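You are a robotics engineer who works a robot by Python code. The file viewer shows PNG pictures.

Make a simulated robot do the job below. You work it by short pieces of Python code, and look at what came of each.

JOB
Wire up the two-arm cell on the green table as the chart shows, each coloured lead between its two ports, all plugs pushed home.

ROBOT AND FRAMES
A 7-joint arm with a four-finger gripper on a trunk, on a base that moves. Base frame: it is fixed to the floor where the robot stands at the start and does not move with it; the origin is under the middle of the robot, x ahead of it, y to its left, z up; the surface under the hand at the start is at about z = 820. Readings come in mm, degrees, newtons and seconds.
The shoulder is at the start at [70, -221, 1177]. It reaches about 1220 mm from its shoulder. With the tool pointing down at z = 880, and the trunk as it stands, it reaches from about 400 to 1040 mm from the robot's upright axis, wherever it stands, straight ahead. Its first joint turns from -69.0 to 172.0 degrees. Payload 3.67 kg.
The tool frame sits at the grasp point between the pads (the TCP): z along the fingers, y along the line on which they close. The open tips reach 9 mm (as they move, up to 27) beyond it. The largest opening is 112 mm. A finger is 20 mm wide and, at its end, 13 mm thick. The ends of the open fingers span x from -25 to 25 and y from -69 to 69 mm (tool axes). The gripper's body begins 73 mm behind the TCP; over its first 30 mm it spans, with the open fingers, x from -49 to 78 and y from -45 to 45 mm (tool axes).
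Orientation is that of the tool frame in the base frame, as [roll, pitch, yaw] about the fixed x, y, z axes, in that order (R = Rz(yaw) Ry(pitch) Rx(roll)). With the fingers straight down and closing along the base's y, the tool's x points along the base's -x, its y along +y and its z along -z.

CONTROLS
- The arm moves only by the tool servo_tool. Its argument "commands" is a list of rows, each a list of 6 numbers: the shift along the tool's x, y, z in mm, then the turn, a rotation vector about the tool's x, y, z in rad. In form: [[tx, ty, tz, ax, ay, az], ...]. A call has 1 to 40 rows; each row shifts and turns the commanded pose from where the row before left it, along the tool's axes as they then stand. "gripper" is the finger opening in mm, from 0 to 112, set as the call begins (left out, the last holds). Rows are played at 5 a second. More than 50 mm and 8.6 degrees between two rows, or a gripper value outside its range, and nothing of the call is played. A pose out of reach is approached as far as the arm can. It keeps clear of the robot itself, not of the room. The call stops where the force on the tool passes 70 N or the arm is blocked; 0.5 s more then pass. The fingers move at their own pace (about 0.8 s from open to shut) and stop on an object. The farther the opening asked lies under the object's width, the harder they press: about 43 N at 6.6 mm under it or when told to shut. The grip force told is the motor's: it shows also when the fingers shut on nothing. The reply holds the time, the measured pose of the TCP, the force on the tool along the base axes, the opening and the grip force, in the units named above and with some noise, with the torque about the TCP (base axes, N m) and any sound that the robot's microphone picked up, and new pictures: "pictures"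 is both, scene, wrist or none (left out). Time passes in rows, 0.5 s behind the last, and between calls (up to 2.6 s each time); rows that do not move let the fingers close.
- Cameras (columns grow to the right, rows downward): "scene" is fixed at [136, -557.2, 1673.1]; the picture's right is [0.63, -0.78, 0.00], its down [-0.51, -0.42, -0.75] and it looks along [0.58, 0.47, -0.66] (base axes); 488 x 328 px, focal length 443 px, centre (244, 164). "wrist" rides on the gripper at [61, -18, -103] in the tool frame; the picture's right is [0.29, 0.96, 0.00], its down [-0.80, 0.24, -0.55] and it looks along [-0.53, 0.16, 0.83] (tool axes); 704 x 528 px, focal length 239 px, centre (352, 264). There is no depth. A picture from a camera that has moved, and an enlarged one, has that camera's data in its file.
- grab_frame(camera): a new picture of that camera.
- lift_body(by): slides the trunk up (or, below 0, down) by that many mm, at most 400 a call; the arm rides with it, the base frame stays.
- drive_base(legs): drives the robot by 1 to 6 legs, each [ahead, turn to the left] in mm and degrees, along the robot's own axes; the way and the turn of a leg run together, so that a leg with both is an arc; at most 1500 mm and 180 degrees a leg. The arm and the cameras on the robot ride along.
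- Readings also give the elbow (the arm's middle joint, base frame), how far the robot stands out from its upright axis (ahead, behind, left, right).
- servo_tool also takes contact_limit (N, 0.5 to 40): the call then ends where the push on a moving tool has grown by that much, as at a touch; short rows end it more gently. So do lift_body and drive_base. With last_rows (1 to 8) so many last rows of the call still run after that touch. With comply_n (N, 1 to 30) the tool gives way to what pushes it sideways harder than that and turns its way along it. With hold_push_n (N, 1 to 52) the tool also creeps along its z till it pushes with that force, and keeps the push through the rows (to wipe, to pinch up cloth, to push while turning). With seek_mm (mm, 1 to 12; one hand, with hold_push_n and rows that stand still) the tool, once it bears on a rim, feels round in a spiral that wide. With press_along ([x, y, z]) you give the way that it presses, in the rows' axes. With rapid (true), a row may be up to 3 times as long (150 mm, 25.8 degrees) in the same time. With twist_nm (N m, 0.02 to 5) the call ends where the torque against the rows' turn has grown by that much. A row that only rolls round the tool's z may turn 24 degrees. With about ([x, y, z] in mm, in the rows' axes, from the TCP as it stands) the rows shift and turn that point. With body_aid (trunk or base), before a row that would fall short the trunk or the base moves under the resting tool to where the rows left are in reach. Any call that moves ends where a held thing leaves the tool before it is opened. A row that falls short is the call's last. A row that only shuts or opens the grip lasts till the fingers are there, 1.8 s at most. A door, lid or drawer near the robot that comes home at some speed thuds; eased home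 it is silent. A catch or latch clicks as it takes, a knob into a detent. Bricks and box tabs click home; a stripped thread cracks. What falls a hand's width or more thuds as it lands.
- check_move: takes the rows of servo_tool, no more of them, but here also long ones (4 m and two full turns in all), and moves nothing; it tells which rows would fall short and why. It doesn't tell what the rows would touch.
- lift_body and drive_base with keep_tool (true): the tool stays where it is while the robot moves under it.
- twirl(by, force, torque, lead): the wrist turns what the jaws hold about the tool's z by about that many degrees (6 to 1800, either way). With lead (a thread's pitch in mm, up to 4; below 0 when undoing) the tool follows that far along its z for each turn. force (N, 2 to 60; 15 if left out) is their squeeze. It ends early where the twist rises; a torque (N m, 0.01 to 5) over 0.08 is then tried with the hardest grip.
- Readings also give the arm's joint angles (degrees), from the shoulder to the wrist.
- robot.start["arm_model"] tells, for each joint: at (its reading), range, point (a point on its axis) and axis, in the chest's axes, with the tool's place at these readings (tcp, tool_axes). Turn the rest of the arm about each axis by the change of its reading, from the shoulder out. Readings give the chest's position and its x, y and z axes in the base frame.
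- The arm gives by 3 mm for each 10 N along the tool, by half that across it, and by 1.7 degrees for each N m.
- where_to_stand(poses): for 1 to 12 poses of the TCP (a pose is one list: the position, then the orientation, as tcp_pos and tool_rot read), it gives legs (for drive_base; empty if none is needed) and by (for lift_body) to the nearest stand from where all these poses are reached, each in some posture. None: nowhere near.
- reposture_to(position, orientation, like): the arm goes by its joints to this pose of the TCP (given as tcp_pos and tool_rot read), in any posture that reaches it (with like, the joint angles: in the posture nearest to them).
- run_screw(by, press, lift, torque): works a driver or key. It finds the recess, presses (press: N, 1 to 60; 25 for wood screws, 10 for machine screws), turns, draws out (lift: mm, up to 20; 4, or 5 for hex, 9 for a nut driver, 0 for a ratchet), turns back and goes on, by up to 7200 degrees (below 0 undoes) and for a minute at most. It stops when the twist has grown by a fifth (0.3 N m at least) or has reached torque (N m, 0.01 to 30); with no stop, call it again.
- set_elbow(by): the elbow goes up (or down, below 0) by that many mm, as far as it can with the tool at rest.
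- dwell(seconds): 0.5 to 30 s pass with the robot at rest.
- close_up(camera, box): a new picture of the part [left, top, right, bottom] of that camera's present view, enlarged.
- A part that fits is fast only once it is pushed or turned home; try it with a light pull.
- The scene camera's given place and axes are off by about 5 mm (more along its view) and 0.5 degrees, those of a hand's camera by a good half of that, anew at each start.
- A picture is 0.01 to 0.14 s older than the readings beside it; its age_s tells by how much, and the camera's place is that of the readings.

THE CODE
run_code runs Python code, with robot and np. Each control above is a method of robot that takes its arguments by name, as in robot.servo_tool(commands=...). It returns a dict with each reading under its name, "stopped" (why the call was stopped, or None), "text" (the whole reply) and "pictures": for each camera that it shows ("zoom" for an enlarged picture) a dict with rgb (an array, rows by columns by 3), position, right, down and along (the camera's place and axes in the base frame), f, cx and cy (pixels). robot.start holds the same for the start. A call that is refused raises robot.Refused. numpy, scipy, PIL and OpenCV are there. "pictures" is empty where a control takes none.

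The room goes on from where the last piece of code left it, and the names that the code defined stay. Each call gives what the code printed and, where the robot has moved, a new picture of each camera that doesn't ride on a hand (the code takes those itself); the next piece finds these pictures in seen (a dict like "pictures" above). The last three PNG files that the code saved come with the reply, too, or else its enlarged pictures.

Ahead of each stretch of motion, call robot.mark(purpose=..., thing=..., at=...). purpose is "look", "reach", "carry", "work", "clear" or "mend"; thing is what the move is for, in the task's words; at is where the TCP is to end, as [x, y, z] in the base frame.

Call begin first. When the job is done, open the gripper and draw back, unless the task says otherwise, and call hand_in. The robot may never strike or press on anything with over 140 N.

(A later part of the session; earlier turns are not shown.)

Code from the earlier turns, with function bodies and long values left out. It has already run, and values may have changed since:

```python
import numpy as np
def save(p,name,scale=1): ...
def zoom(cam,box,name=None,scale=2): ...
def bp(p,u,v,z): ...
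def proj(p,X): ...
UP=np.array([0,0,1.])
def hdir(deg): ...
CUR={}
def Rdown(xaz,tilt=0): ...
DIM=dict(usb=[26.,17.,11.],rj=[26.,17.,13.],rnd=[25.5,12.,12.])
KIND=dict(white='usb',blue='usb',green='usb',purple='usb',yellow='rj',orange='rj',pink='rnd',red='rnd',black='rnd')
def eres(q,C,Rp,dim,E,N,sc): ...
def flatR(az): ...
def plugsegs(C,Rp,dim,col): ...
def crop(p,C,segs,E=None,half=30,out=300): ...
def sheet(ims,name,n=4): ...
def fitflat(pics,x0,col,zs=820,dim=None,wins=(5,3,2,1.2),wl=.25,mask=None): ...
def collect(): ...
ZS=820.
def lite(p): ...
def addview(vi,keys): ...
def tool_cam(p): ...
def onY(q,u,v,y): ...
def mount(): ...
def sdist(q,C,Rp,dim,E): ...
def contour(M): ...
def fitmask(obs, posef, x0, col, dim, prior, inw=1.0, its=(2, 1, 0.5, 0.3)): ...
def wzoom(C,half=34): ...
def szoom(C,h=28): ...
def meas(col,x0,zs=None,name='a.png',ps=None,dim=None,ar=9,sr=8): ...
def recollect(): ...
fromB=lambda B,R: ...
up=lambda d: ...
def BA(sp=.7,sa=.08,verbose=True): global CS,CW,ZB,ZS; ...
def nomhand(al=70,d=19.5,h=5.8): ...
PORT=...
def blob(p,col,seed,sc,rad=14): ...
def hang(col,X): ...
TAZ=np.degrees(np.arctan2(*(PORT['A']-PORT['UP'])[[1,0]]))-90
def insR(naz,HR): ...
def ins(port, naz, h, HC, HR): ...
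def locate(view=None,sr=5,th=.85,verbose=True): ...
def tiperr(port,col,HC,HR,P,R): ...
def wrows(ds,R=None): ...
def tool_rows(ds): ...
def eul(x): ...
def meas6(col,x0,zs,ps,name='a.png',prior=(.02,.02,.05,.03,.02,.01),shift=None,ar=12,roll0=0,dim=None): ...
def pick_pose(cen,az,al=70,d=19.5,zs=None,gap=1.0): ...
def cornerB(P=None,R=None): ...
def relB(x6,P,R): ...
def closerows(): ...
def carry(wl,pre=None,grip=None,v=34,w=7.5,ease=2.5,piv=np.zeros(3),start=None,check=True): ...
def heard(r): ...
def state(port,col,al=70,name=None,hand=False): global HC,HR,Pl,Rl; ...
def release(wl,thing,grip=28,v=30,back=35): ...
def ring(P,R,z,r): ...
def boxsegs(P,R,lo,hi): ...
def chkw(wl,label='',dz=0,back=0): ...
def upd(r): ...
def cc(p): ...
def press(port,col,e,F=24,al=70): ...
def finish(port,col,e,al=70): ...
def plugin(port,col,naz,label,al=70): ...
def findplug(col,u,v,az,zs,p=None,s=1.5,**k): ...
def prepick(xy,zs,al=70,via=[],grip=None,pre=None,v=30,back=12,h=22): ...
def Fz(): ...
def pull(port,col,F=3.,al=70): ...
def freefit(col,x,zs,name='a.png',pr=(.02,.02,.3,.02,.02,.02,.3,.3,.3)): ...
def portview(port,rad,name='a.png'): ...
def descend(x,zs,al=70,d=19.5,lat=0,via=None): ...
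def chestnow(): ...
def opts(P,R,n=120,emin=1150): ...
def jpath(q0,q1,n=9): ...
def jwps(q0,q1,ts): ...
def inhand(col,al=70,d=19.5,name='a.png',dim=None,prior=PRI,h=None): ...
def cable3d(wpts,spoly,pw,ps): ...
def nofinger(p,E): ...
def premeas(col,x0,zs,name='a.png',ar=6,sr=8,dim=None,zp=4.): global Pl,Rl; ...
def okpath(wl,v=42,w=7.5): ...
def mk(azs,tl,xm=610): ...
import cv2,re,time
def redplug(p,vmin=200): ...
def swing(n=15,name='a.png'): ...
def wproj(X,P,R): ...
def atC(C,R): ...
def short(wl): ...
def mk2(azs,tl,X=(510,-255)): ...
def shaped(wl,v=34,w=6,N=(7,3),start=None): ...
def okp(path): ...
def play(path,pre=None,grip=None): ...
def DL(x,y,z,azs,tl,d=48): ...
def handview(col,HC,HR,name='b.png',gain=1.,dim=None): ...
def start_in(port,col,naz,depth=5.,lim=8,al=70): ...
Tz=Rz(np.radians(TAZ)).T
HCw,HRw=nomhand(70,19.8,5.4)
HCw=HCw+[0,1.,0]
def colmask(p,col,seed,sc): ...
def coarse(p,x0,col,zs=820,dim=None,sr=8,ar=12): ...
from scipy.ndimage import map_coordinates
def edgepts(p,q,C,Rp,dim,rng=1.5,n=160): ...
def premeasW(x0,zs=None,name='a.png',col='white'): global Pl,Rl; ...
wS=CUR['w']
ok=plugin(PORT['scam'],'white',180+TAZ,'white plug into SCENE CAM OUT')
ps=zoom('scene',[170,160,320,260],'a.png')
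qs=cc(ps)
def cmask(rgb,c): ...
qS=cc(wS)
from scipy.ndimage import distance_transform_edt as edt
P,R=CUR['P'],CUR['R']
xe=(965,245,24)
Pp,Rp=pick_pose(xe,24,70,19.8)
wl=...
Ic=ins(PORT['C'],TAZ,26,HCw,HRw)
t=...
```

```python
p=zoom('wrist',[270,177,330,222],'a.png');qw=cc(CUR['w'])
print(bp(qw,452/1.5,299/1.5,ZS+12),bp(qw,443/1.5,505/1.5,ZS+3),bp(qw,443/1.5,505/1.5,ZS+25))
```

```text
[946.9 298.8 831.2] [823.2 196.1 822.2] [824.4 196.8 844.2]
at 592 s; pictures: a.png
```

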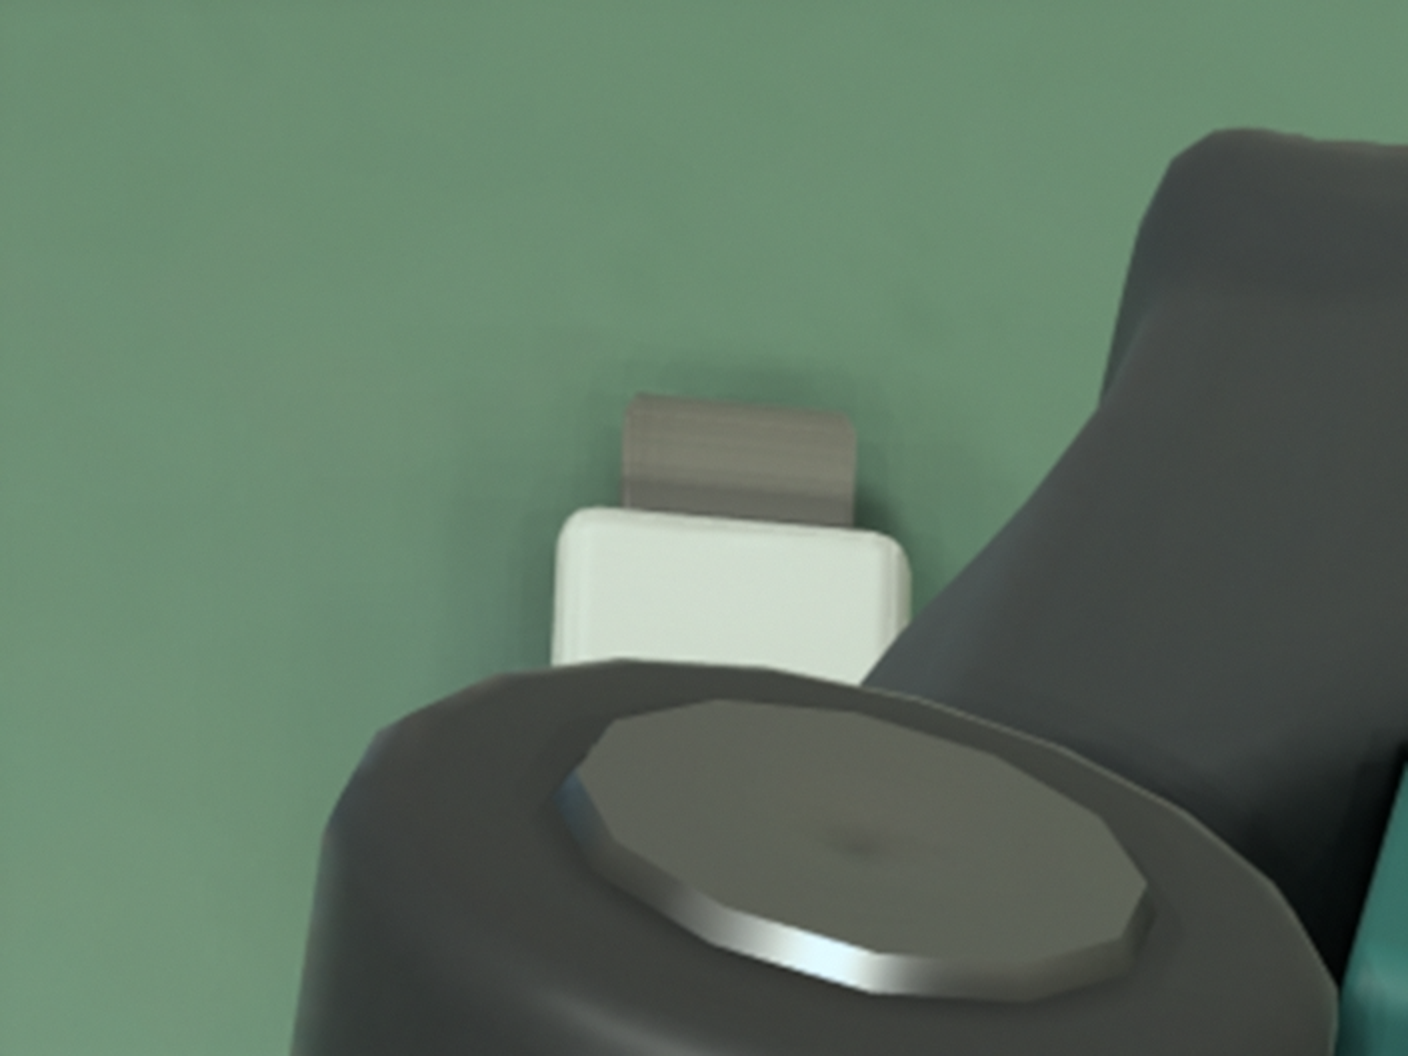

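```python
q=cc(p);A=bp(q,560/2,504.3/2,ZS+11.8);B=bp(q,912/2,536/2,ZS+11.8);d=B-A;az=np.degrees(np.arctan2(d[1],d[0]))+90;c=(A+B)/2-13*hdir(az);print(A,B,np.linalg.norm(d),az,c)
xe=np.array([c[0],c[1],az]);Pp,Rp=pick_pose(xe,az,70,19.8)
print(okpath([(Pp+[-20,-15,47],Rp),(Pp-3*UP,Rp),(Pp+[-10,-5,50],Rdown(az,60)),(np.array([800,60,1040.]),Rdown(8,10)),(Ic[0]+[0,0,80],Ic[1]),ins(PORT['C'],TAZ,-4,HCw,HRw)]))
print('wrist',Pp-221*Rp[:,2],'body',Pp-85*hdir(az))
```

```text
[941.5 305.8 831. ] [953.  292.1 831. ] 17.885866565039024 40.058965244825266 [937.3 290.6 831. ]
ok
wrist [759.7 142.8 928.2] body [853.6 221.8 852.6]
at 592 s; pictures: scene
```

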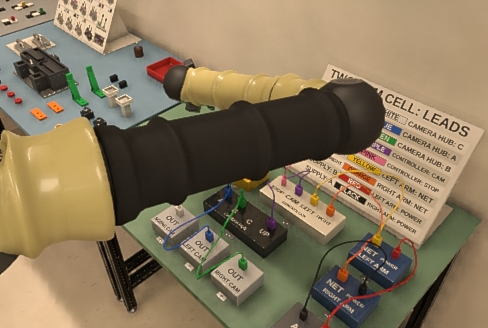

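```python
robot.mark(purpose='reach',thing='second white plug',at=Pp.round().tolist())
r=prepick(xe,ZS,v=22)
x=premeasW(xe);print(CUR['r']['elbow'])
```

```text
t 594.7 P [912.0, 266.7, 874.2] rot [179.9, -69.9, 40.3] F [-0.3, 0.2, -0.1] M [0.01, 0.0, 0.0] open 26.9 0.0 q [57.5, 44.5, 89.5, 87.6, -21.9, 35.2, 102.7] stop None
  rows 10 err [ 1.4 -0.7 -0.7] []
locate [] shift [0.0, 0.0, 0.0] rot [0.0, 0.0, 0.0] med None
white [938.4 289.   40.1   0. ] res 0.05 corner B: d 30.7 lat 0.5 h 22.3
[626.5, -283.3, 1154.1]
at 595 s; pictures: scene, a.png
```

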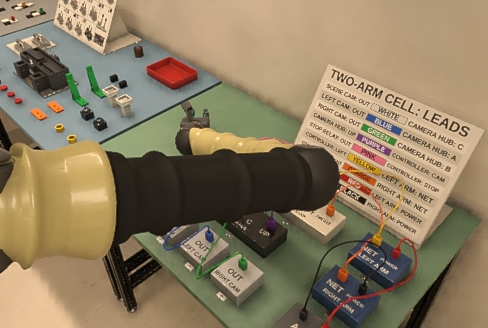

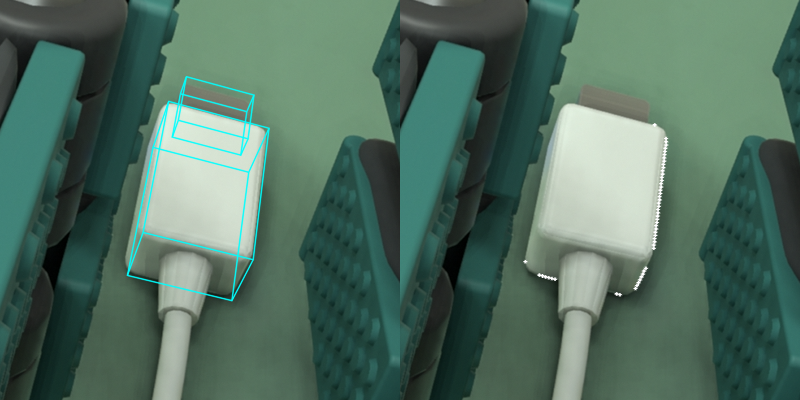

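```python
r=descend(x,ZS,d=19.8);print(r['elbow'])
x=premeasW(x[:3]);zoom('scene',[140,90,340,280],'b.png')
```

```text
t 597.5 P [921.3, 272.9, 853.2] rot [179.9, -70.0, 40.3] F [-0.3, 0.0, 2.0] M [0.01, -0.02, -0.02] open 26.9 0.0 q [56.2, 42.6, 90.1, 83.8, -24.4, 33.7, 104.6] stop stopped in row 11: the force on the tool changed by as much as was asked; the commanded pose now lies on the row's line, as far along as the tool got
[626.0, -271.6, 1142.9]
locate [] shift [0.0, 0.0, 0.0] rot [0.0, 0.0, 0.0] med None
white [938.2 289.9  39.8   0. ] res 0.04 corner B: d 20.6 lat -0.6 h 1.2
at 597 s; pictures: scene, a.png, b.png
```

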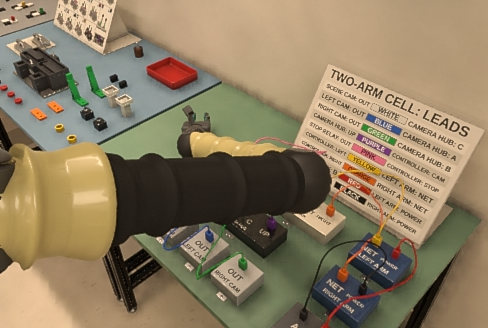

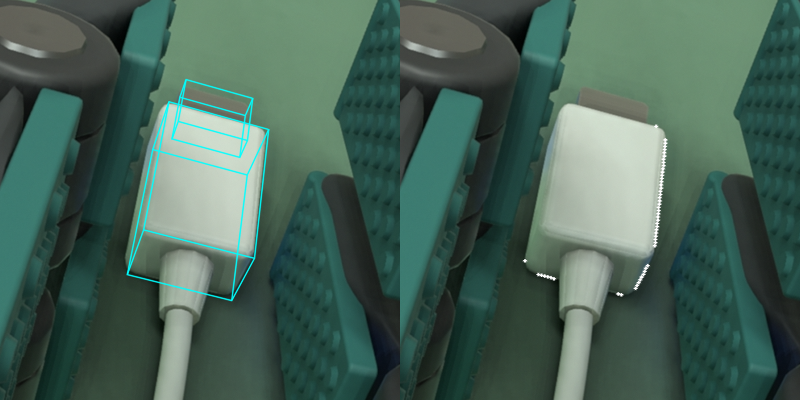

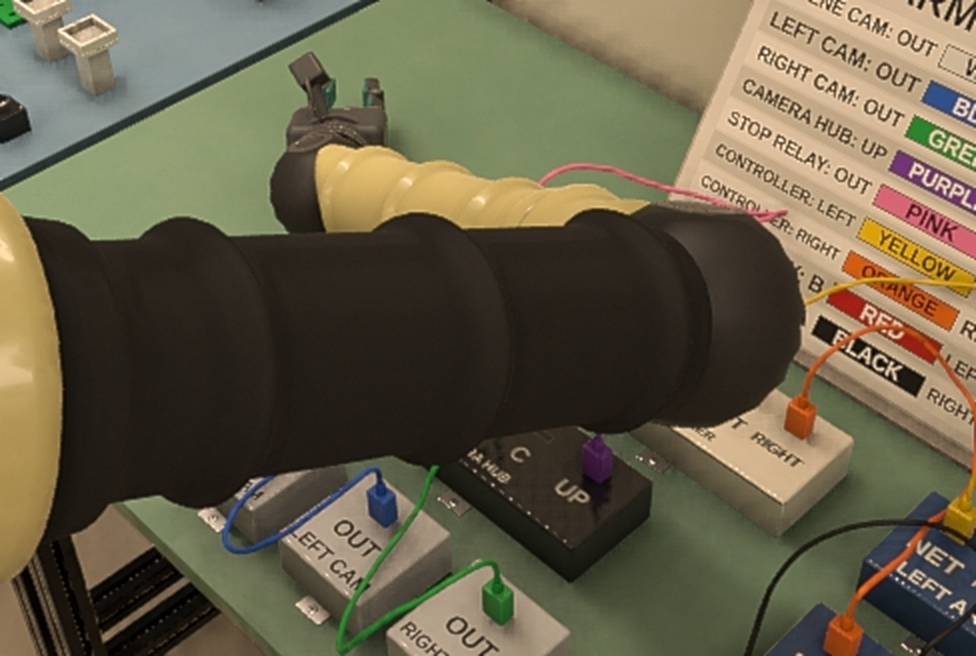

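```python
P,R=CUR['P'],CUR['R']
robot.mark(purpose='carry',thing='white plug to CAMERA HUB C',at=Ic[0].round().tolist())
r=carry([(P+[-6,-6,30],Rdown(39,66)),(np.array([890,240,935.]),Rdown(35,55))],pre=wrows([.5*hdir(40)+.6*UP,[0,0,0],[0,0,0]]),grip=6,v=20,ease=1.5)
HC,HR=inhand('white',d=20.2,name='a.png',h=5.2,prior=(.25,2,1,4,.7,.5))
handview('white',HC,HR);print(r['elbow'])
```

```text
t 600.1 P [890.1, 239.4, 934.4] rot [-179.9, -54.7, 34.7] F [0.1, -0.3, -0.2] M [0.02, 0.0, 0.04] open 17.9 43.0 q [72.5, 48.5, 79.2, 98.2, 13.1, 44.7, 85.8] stop None
  rows 10 err [-1.1  1.  -0.5] []
in hand: along,lat,up,roll,pitch,yaw [0.22, -0.25, 0.46, 0.02, -0.31, -0.83] res 0.07
[657.4, -301.5, 1247.8]
at 600 s; pictures: scene, a.png, b.png
```

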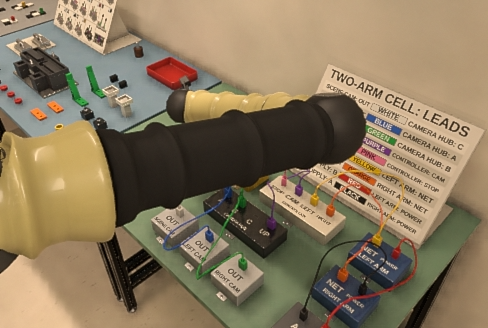

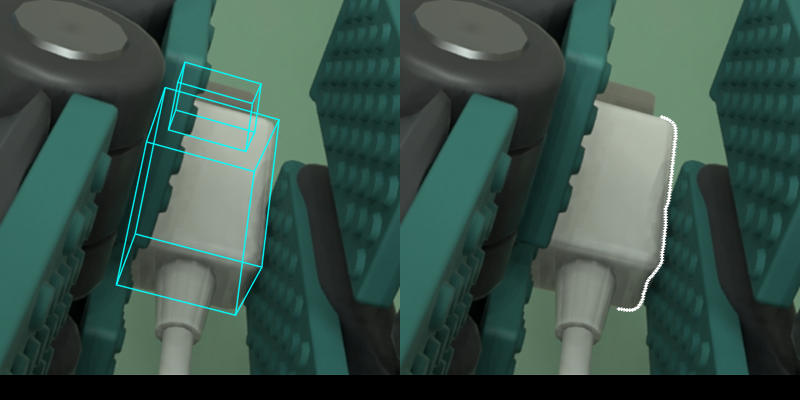

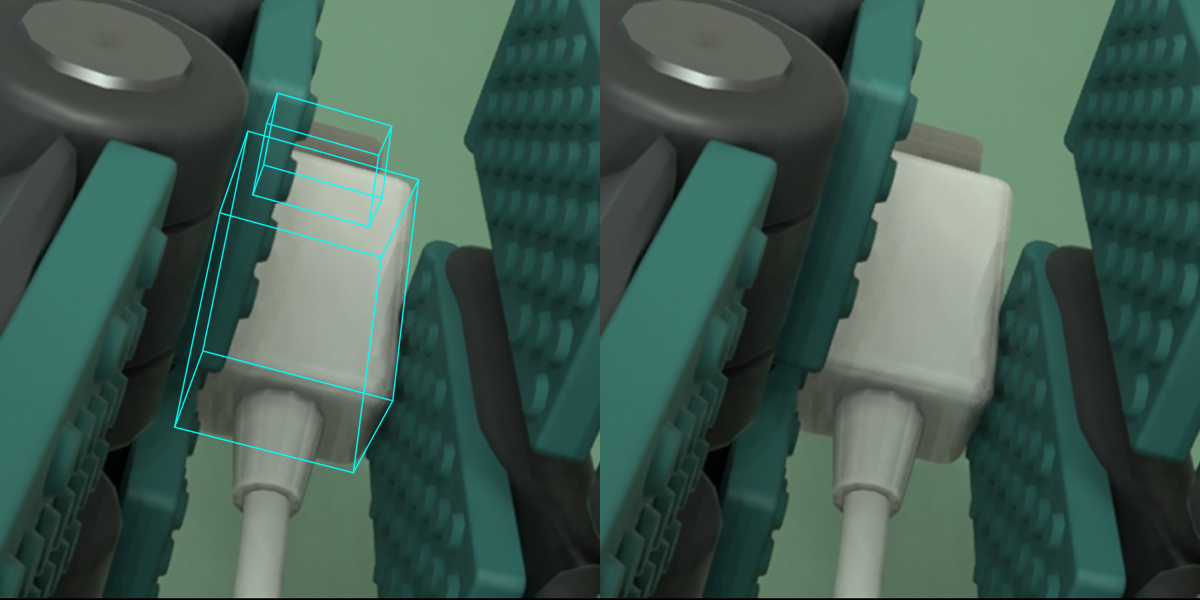

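```python
off=-11*hdir(TAZ)+5*hdir(TAZ+90)
Ic=ins(PORT['C'],TAZ,26,HC,HR);Ih=(ins(PORT['C'],TAZ,82,HC,HR)[0]+off,Ic[1])
wl=[(np.array([790,135,1025.]),Rdown(20,22)),(np.array([735,-30,1040.]),Rdown(2,-12)),Ih]
print(okpath(wl+[Ic,ins(PORT['C'],TAZ,-5,HC,HR)]))
r=carry(wl,v=26,ease=2.5);print(r['elbow'])
Pl,Rl=locate();tiperr(PORT['C'],'white',HC,HR,Pl,Rl)
save(CUR['w'],'w.png',1.5);zoom('scene',[150,130,340,280],'b.png')
```

```text
ok
t 605.4 P [735.0, -105.4, 978.6] rot [-179.4, 20.0, -5.4] F [0.0, -0.7, -0.2] M [-0.04, -0.04, -0.02] open 17.9 42.1 q [83.1, 74.6, 77.5, 105.5, 101.8, 80.0, 63.0] stop None
  rows 20 err [0.3 1.3 0.8] []
[564.0, -499.2, 1337.1]
locate ['C', 't4', 't5', 't10', 't12', 't21'] shift [0.65, 1.48, -0.25] rot [0.05, -0.05, 0.06] med 0.03
tip-port (table axes) [-10.44, 7.81, 72.62] axis lean [0.2, -0.2] n az 0.1
at 605 s; pictures: scene, w.png, b.png
```

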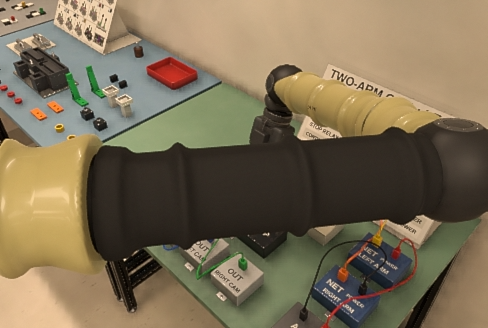

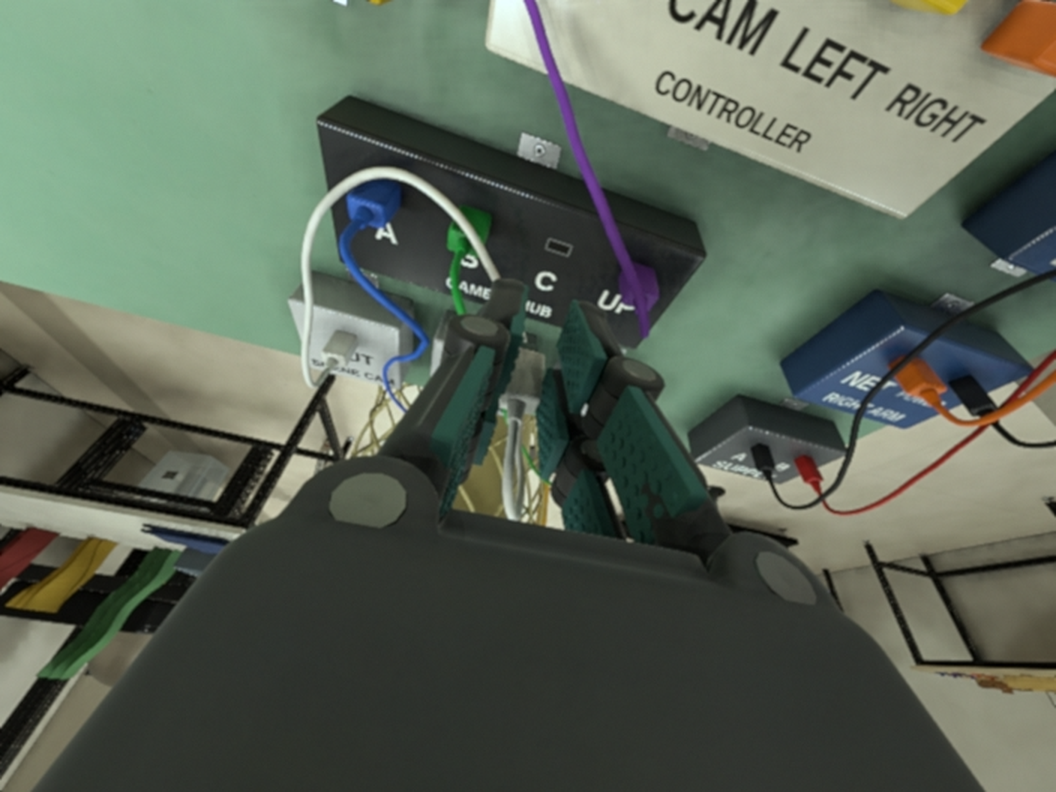

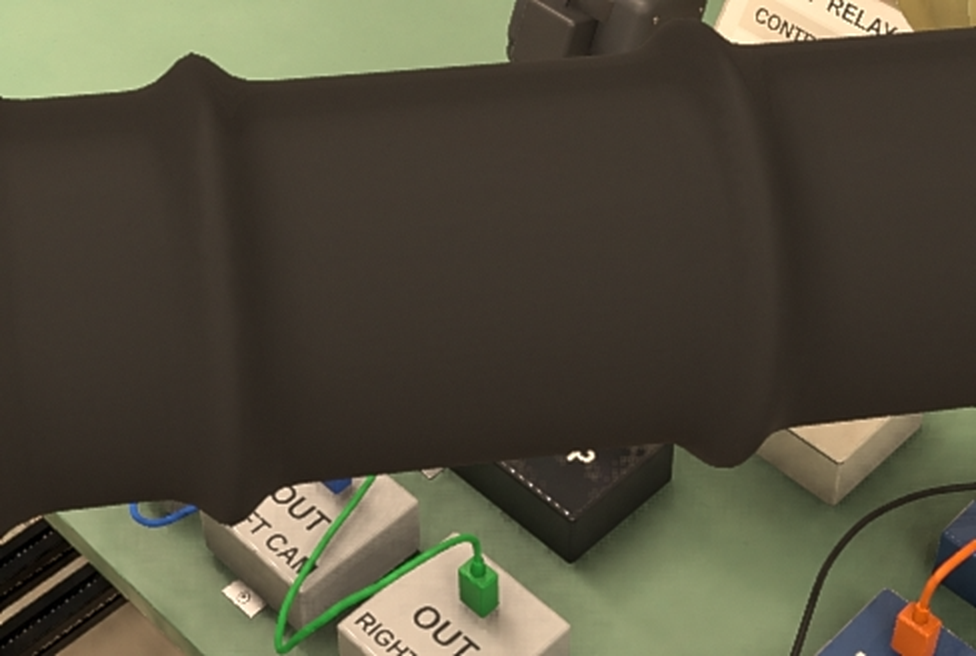

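```python
wC=CUR['w'];qC=cc(wC);Ms=cmask(ps['rgb'],'purple');D=edt(~cmask(wC['rgb'],'purple'))
for v in range(76,190,8):
    us=np.nonzero(Ms[v,300:350])[0]+300
    if not 2<=len(us)<=14: continue
    Xs=np.array([bp(qs,us.mean(),v,z) for z in np.arange(825,960,1.)]);uv=proj(qC,Xs)
    e=map_coordinates(D,[uv[:,1],uv[:,0]],order=1,cval=99);k=np.nonzero(e<.3)[0]
    if len(k): print(v,[(Tz@(Xs[int(g.mean())]-PORT['C'])).round().tolist() for g in np.split(k,np.nonzero(np.diff(k)>2)[0]+1)])
for nm,v in[('up R tip',(24.7,22,26.8)),('up L tip',(24.7,-22,26.8)),('up R knuckle',(26,29,-18)),('low L',(-24.7,-22,26.8))]:
    print(nm,(Tz@(Pl+Rl@np.array(v)-PORT['C'])).round())
save(wC,'w.png',1)
```

```text
84 [[88.0, 40.0, 17.0]]
92 [[67.0, 16.0, 39.0]]
100 [[52.0, -3.0, 54.0]]
108 [[39.0, -16.0, 64.0]]
116 [[34.0, -23.0, 64.0]]
124 [[28.0, -30.0, 65.0]]
132 [[25.0, -32.0, 61.0]]
140 [[21.0, -35.0, 57.0]]
148 [[19.0, -36.0, 52.0]]
156 [[17.0, -36.0, 45.0]]
164 [[13.0, -39.0, 41.0]]
172 [[10.0, -41.0, 37.0]]
180 [[8.0, -43.0, 31.0]]
188 [[9.0, -40.0, 19.0], [-2.0, -49.0, 35.0]]
up R tip [ 30. -13.  86.]
up L tip [30. 31. 86.]
up R knuckle [ 47. -20. 127.]
low L [-16.  31. 103.]
at 605 s; pictures: w.png
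```

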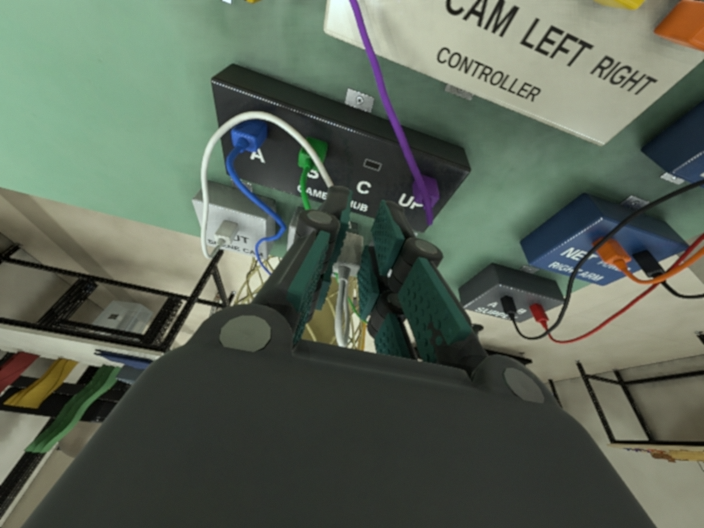

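```python
A=(ins(PORT['C'],TAZ,42,HC,HR)[0]+off+[-.5,1.5,0],Ic[1])
r=carry([A,(ins(PORT['C'],TAZ,30,HC,HR)[0]+off*.45,Ic[1]),ins(PORT['C'],TAZ,24,HC,HR)],v=9,ease=1.5,start=(Pl,Rl))
Pl,Rl=locate();tiperr(PORT['C'],'white',HC,HR,Pl,Rl)
handview('white',HC,HR);portview(PORT['C'],(2.85,6.6),'a.png');save(CUR['w'],'w.png',1.4)
```

```text
t 607.6 P [743.7, -116.1, 920.1] rot [-179.0, 20.1, -5.5] F [0.4, -0.8, -0.2] M [0.0, 0.0, 0.01] open 17.9 43.1 q [80.0, 72.9, 74.6, 101.2, 101.2, 74.7, 59.6] stop None
  rows 9 err [-1.1 -3.4  0.3] []
locate ['t3', 't4', 't5'] shift [0.7, 2.17, -0.36] rot [0.03, -0.08, 0.03] med 0.03
tip-port (table axes) [-0.29, -0.88, 14.16] axis lean [0.1, 0.2] n az -0.3
at 608 s; pictures: scene, b.png, a.png, w.png
```

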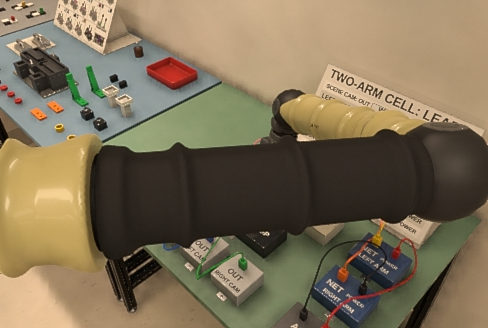

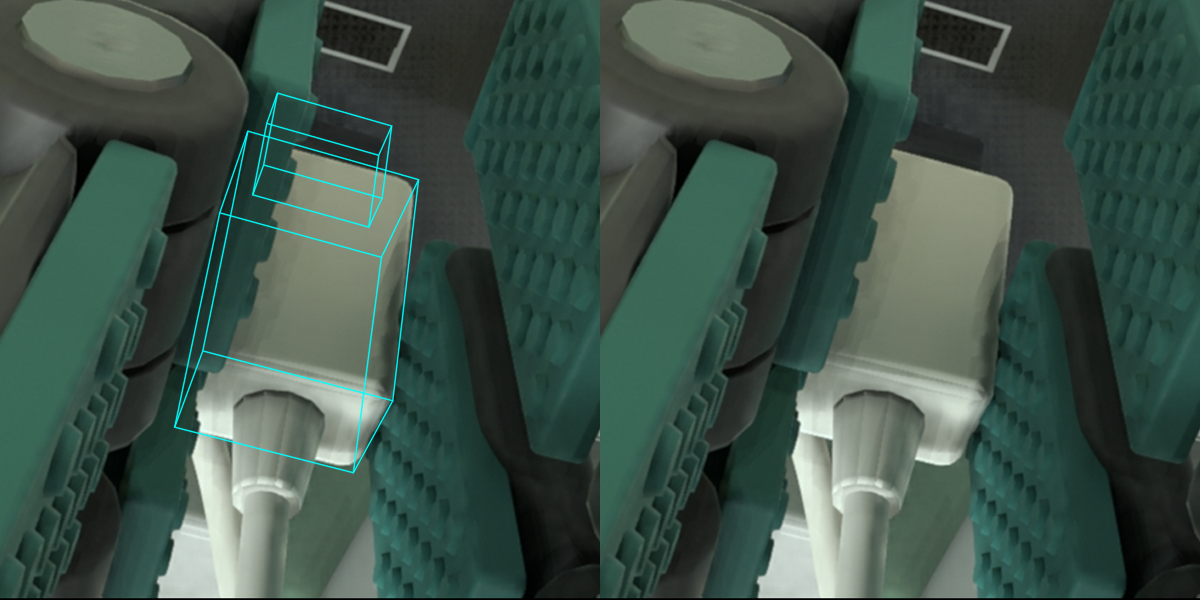

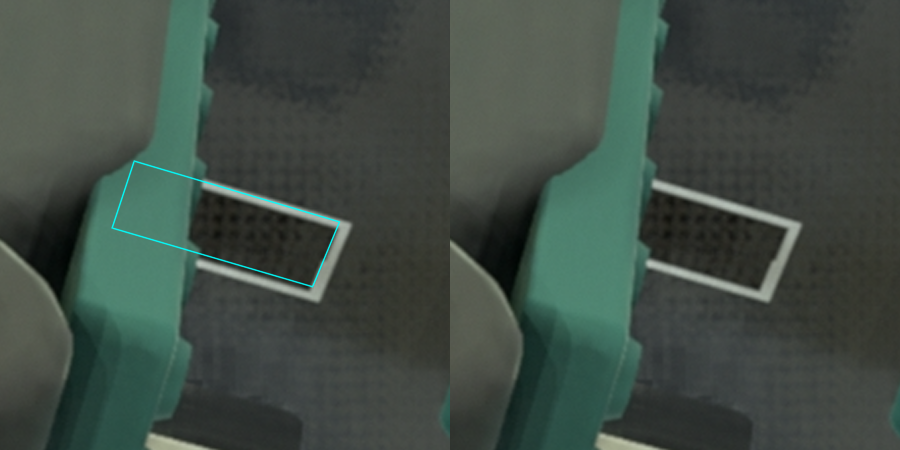

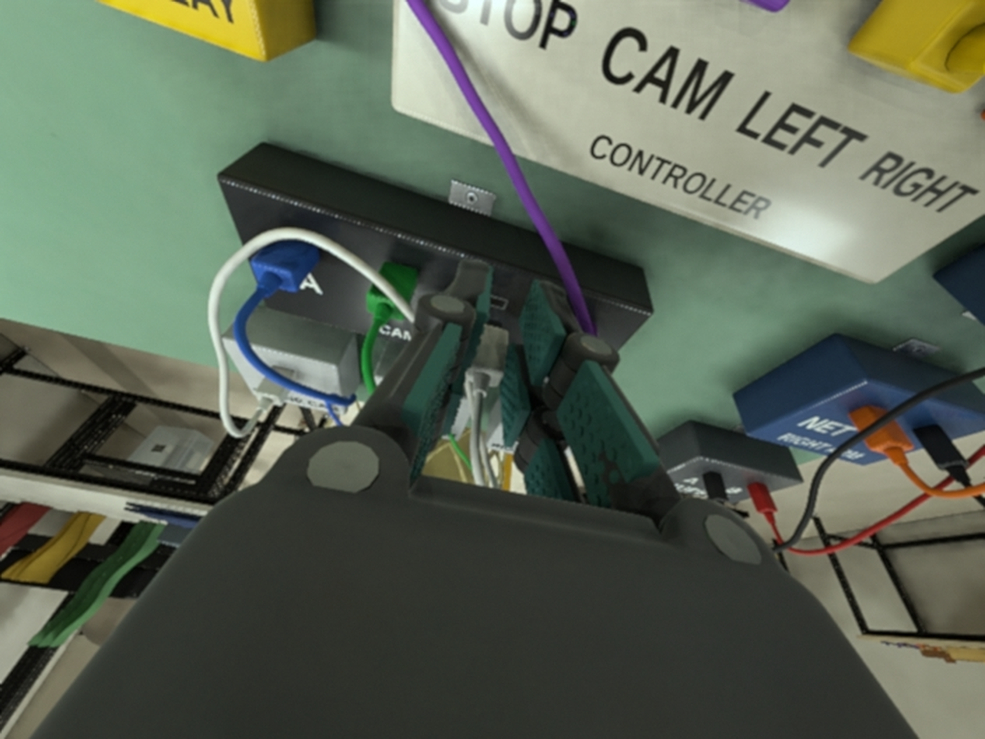

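```python
pc=PORT['C']-.3*hdir(TAZ)
ok=plugin(pc,'white',TAZ,'white plug into CAMERA HUB C');print(ok)
save(CUR['w'],'w.png',1.4)
```

```text
start F [0.7, -1.4, 5.4] None []
tip-port (table axes) [-0.02, -0.07, -3.37] axis lean [-0.2, 0.1] n az -0.2
press F [-0.1, -5.8, 27.5] M [-0.22, 0.63, 0.12] None ['heard: snap']
tip-port (table axes) [-0.08, -0.45, -9.93] axis lean [-0.9, -0.4] n az 0.0
pull F [-1.44, 2.31, -0.71] []
pull F [-1.78, 1.86, -0.84] []
pull F [-1.5, 2.82, -3.49] []
tip-port (table axes) [0.01, -0.46, -9.95] axis lean [0.1, -0.0] n az -0.2
home
True
at 615 s; pictures: scene, w.png
```

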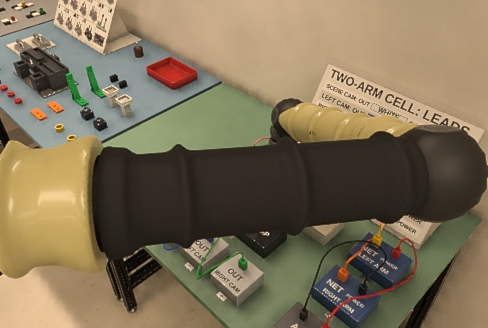

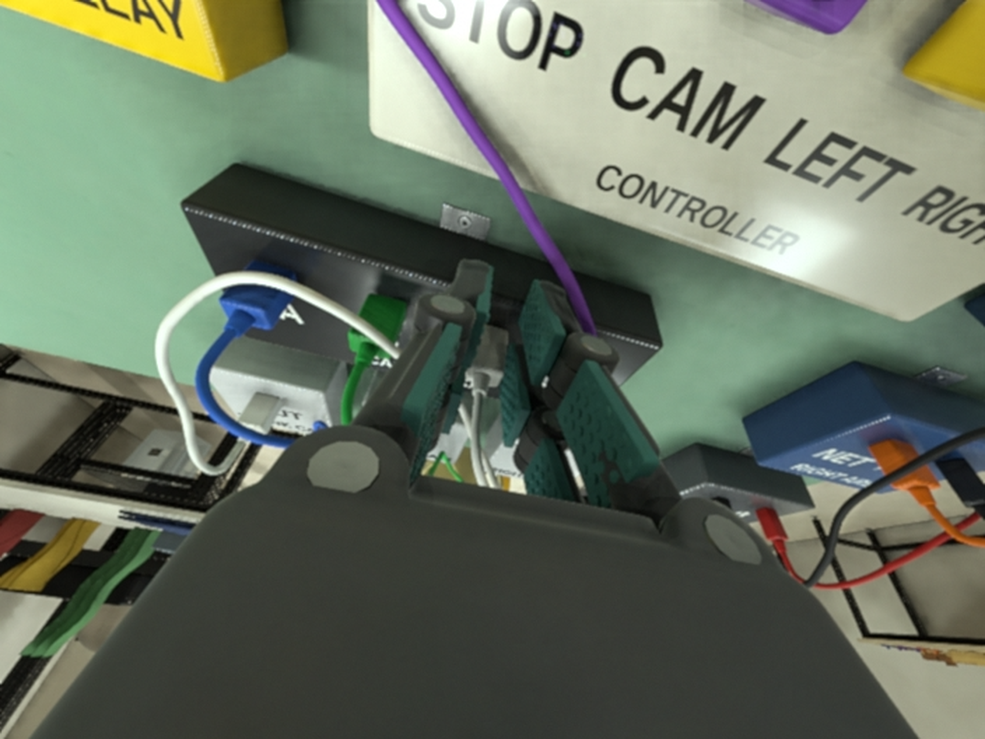

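```python
P,R=CUR['P'],CUR['R']
end=(np.array([830,330,1150.]),Rdown(0,0))
w1=[(P-50*R[:,2],R),(np.array([775,-105,1050.]),Rdown(-5,-15))]
print(okpath(w1+[end]))
robot.mark(purpose='clear',thing='white plug',at=end[0].round().tolist())
r=carry(w1,pre=wrows([[0,0,-.9],[0,0,0]]),grip=25,v=26,ease=1.5)
save(CUR['w'],'w.png',1.5)
r=carry([(np.array([795,40,1130.]),Rdown(-3,-8)),end],grip=80,v=36,ease=2);print(r['elbow'])
save(robot.grab_frame(camera='scene')['pictures']['scene'],'s.png',2)
```

```text
ok
t 618.2 P [775.5, -106.6, 1049.9] rot [179.8, 15.4, -4.9] F [0.3, 0.2, -0.1] M [-0.01, -0.01, 0.03] open 24.9 0.1 q [90.9, 74.6, 77.8, 104.3, 101.2, 86.0, 62.7] stop None
  rows 10 err [ 0.1 -0.   0.5] []
t 621.7 P [830.3, 328.6, 1150.1] rot [179.9, -0.2, 0.2] F [0.1, 0.0, -0.4] M [0.02, 0.0, 0.0] open 79.3 0.1 q [94.2, 30.8, 83.3, 78.9, 94.2, 86.4, 77.4] stop None
  rows 15 err [-0.1  0.5  0. ] []
[692.6, -129.2, 1399.7]
at 622 s; pictures: scene, w.png, s.png
```

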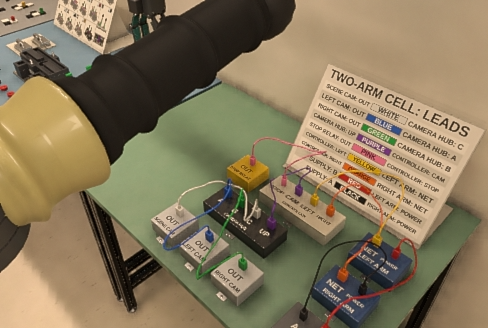

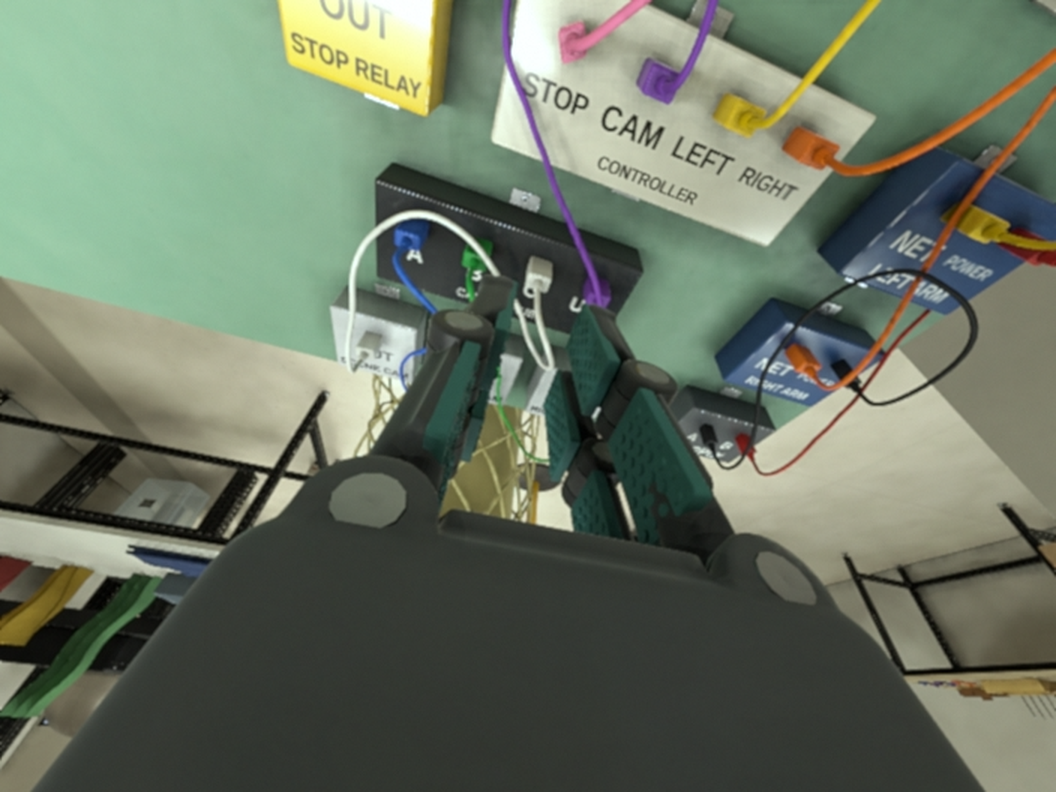

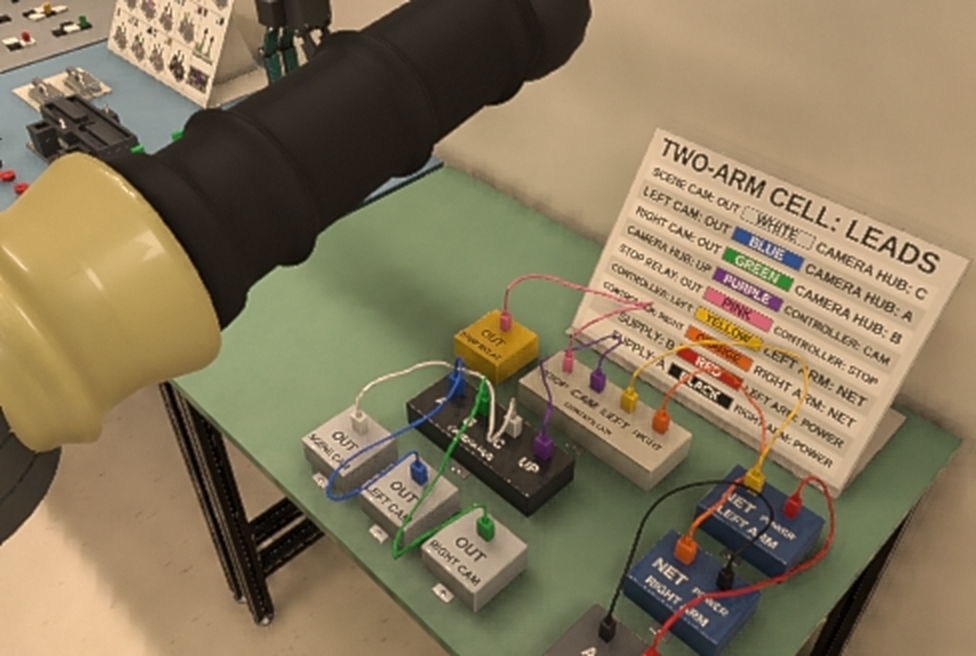

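```python
zoom('scene',[280,55,488,255],'c.png')
W_={'scam':'white','C':'white','lcam':'blue','A':'blue','rcam':'green','B':'green','UP':'purple','cam':'purple','relay':'pink','stop':'pink','left':'yellow','lanet':'yellow','right':'orange','ranet':'orange','lapow':'red','supB':'red','rapow':'black','supA':'black'}
NZ={'rapow':153,'supA':172,'supB':170,'lapow':170}
tiles=[]
for k,c in W_.items():
    dim=DIM[KIND[c]];C=PORT[k]+dim[0]/2*UP;n=hdir(NZ.get(k,180+TAZ));Rp=np.c_[-UP,np.cross(n,-UP),n]
    try:
        p=szoom(C,18);t=crop(p,C,plugsegs(C,Rp,dim,c)[:12],None,26,250)
    except Exception as e: print(k,e);t=np.zeros((250,250,3),np.uint8)
    t=np.array(t).copy();cv2.putText(t,k,(4,18),0,.6,(255,255,255),2);tiles.append(t)
sheet(tiles,'a.png',6)
zoom('scene',[140,130,350,310],'b.png')
```

```text
at 622 s; pictures: c.png, a.png, b.png
```

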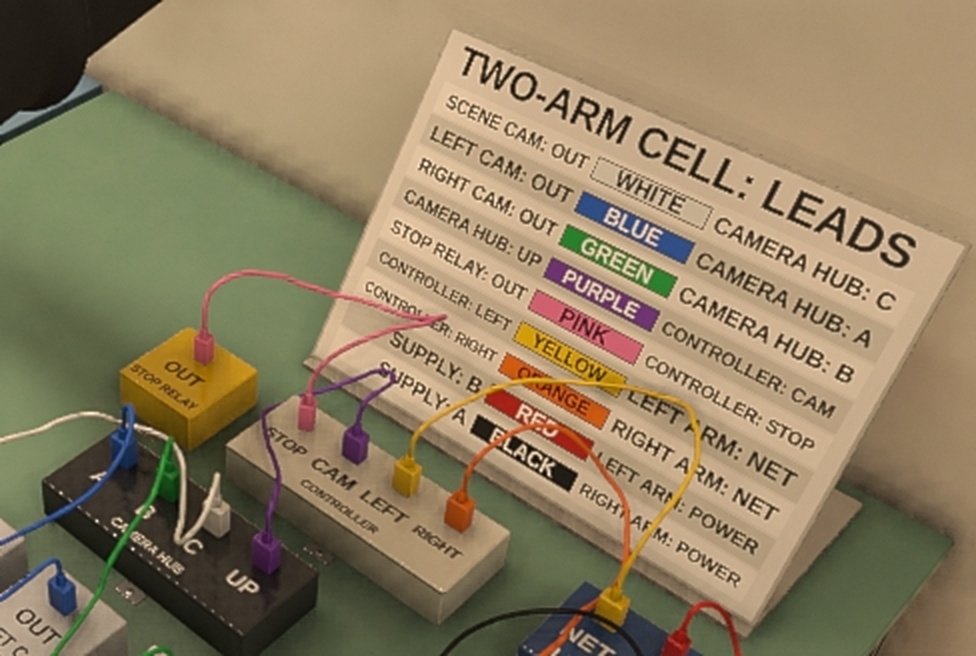

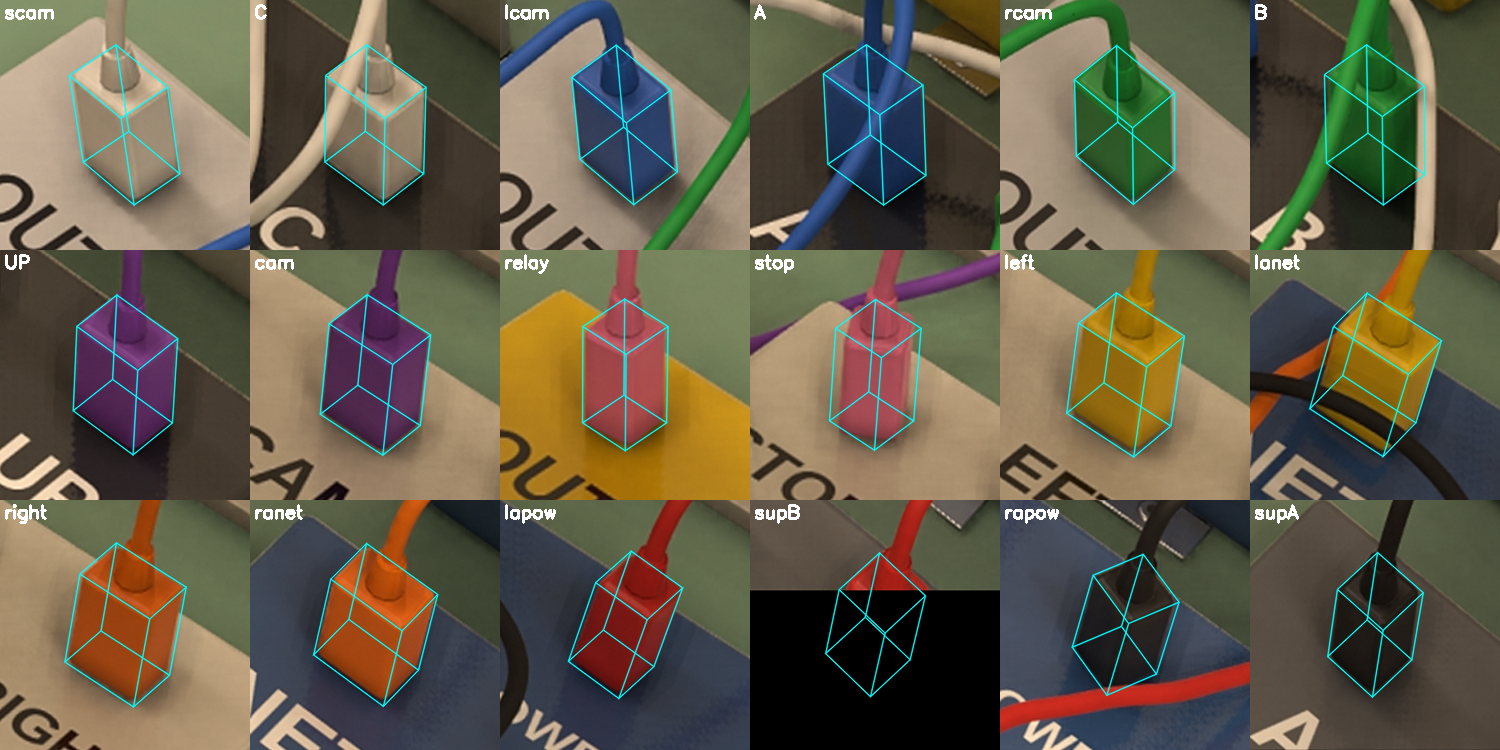

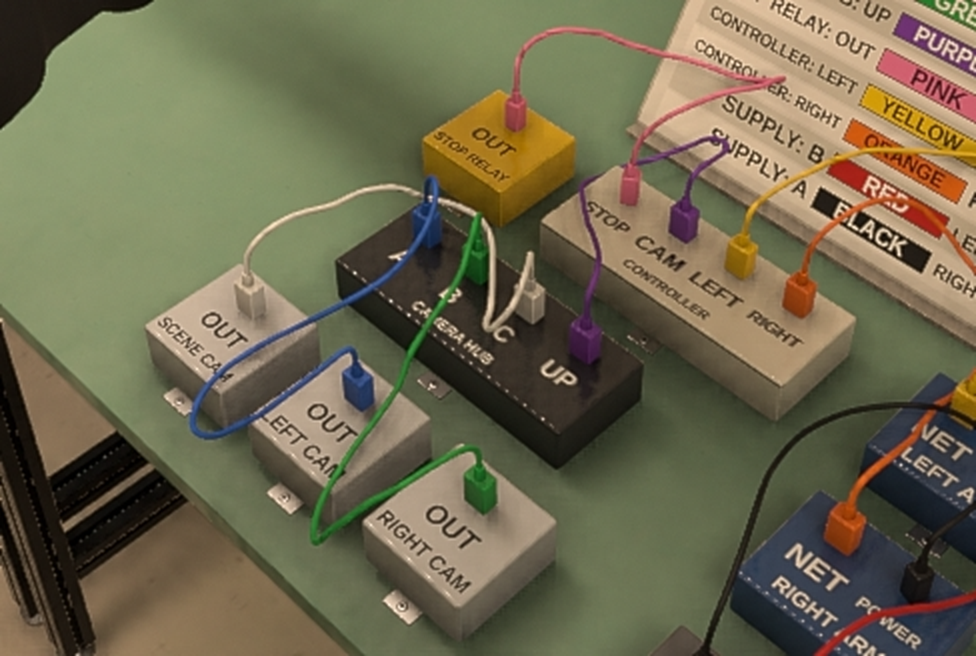

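Request:
hand_in()

```text
Handed in.
```

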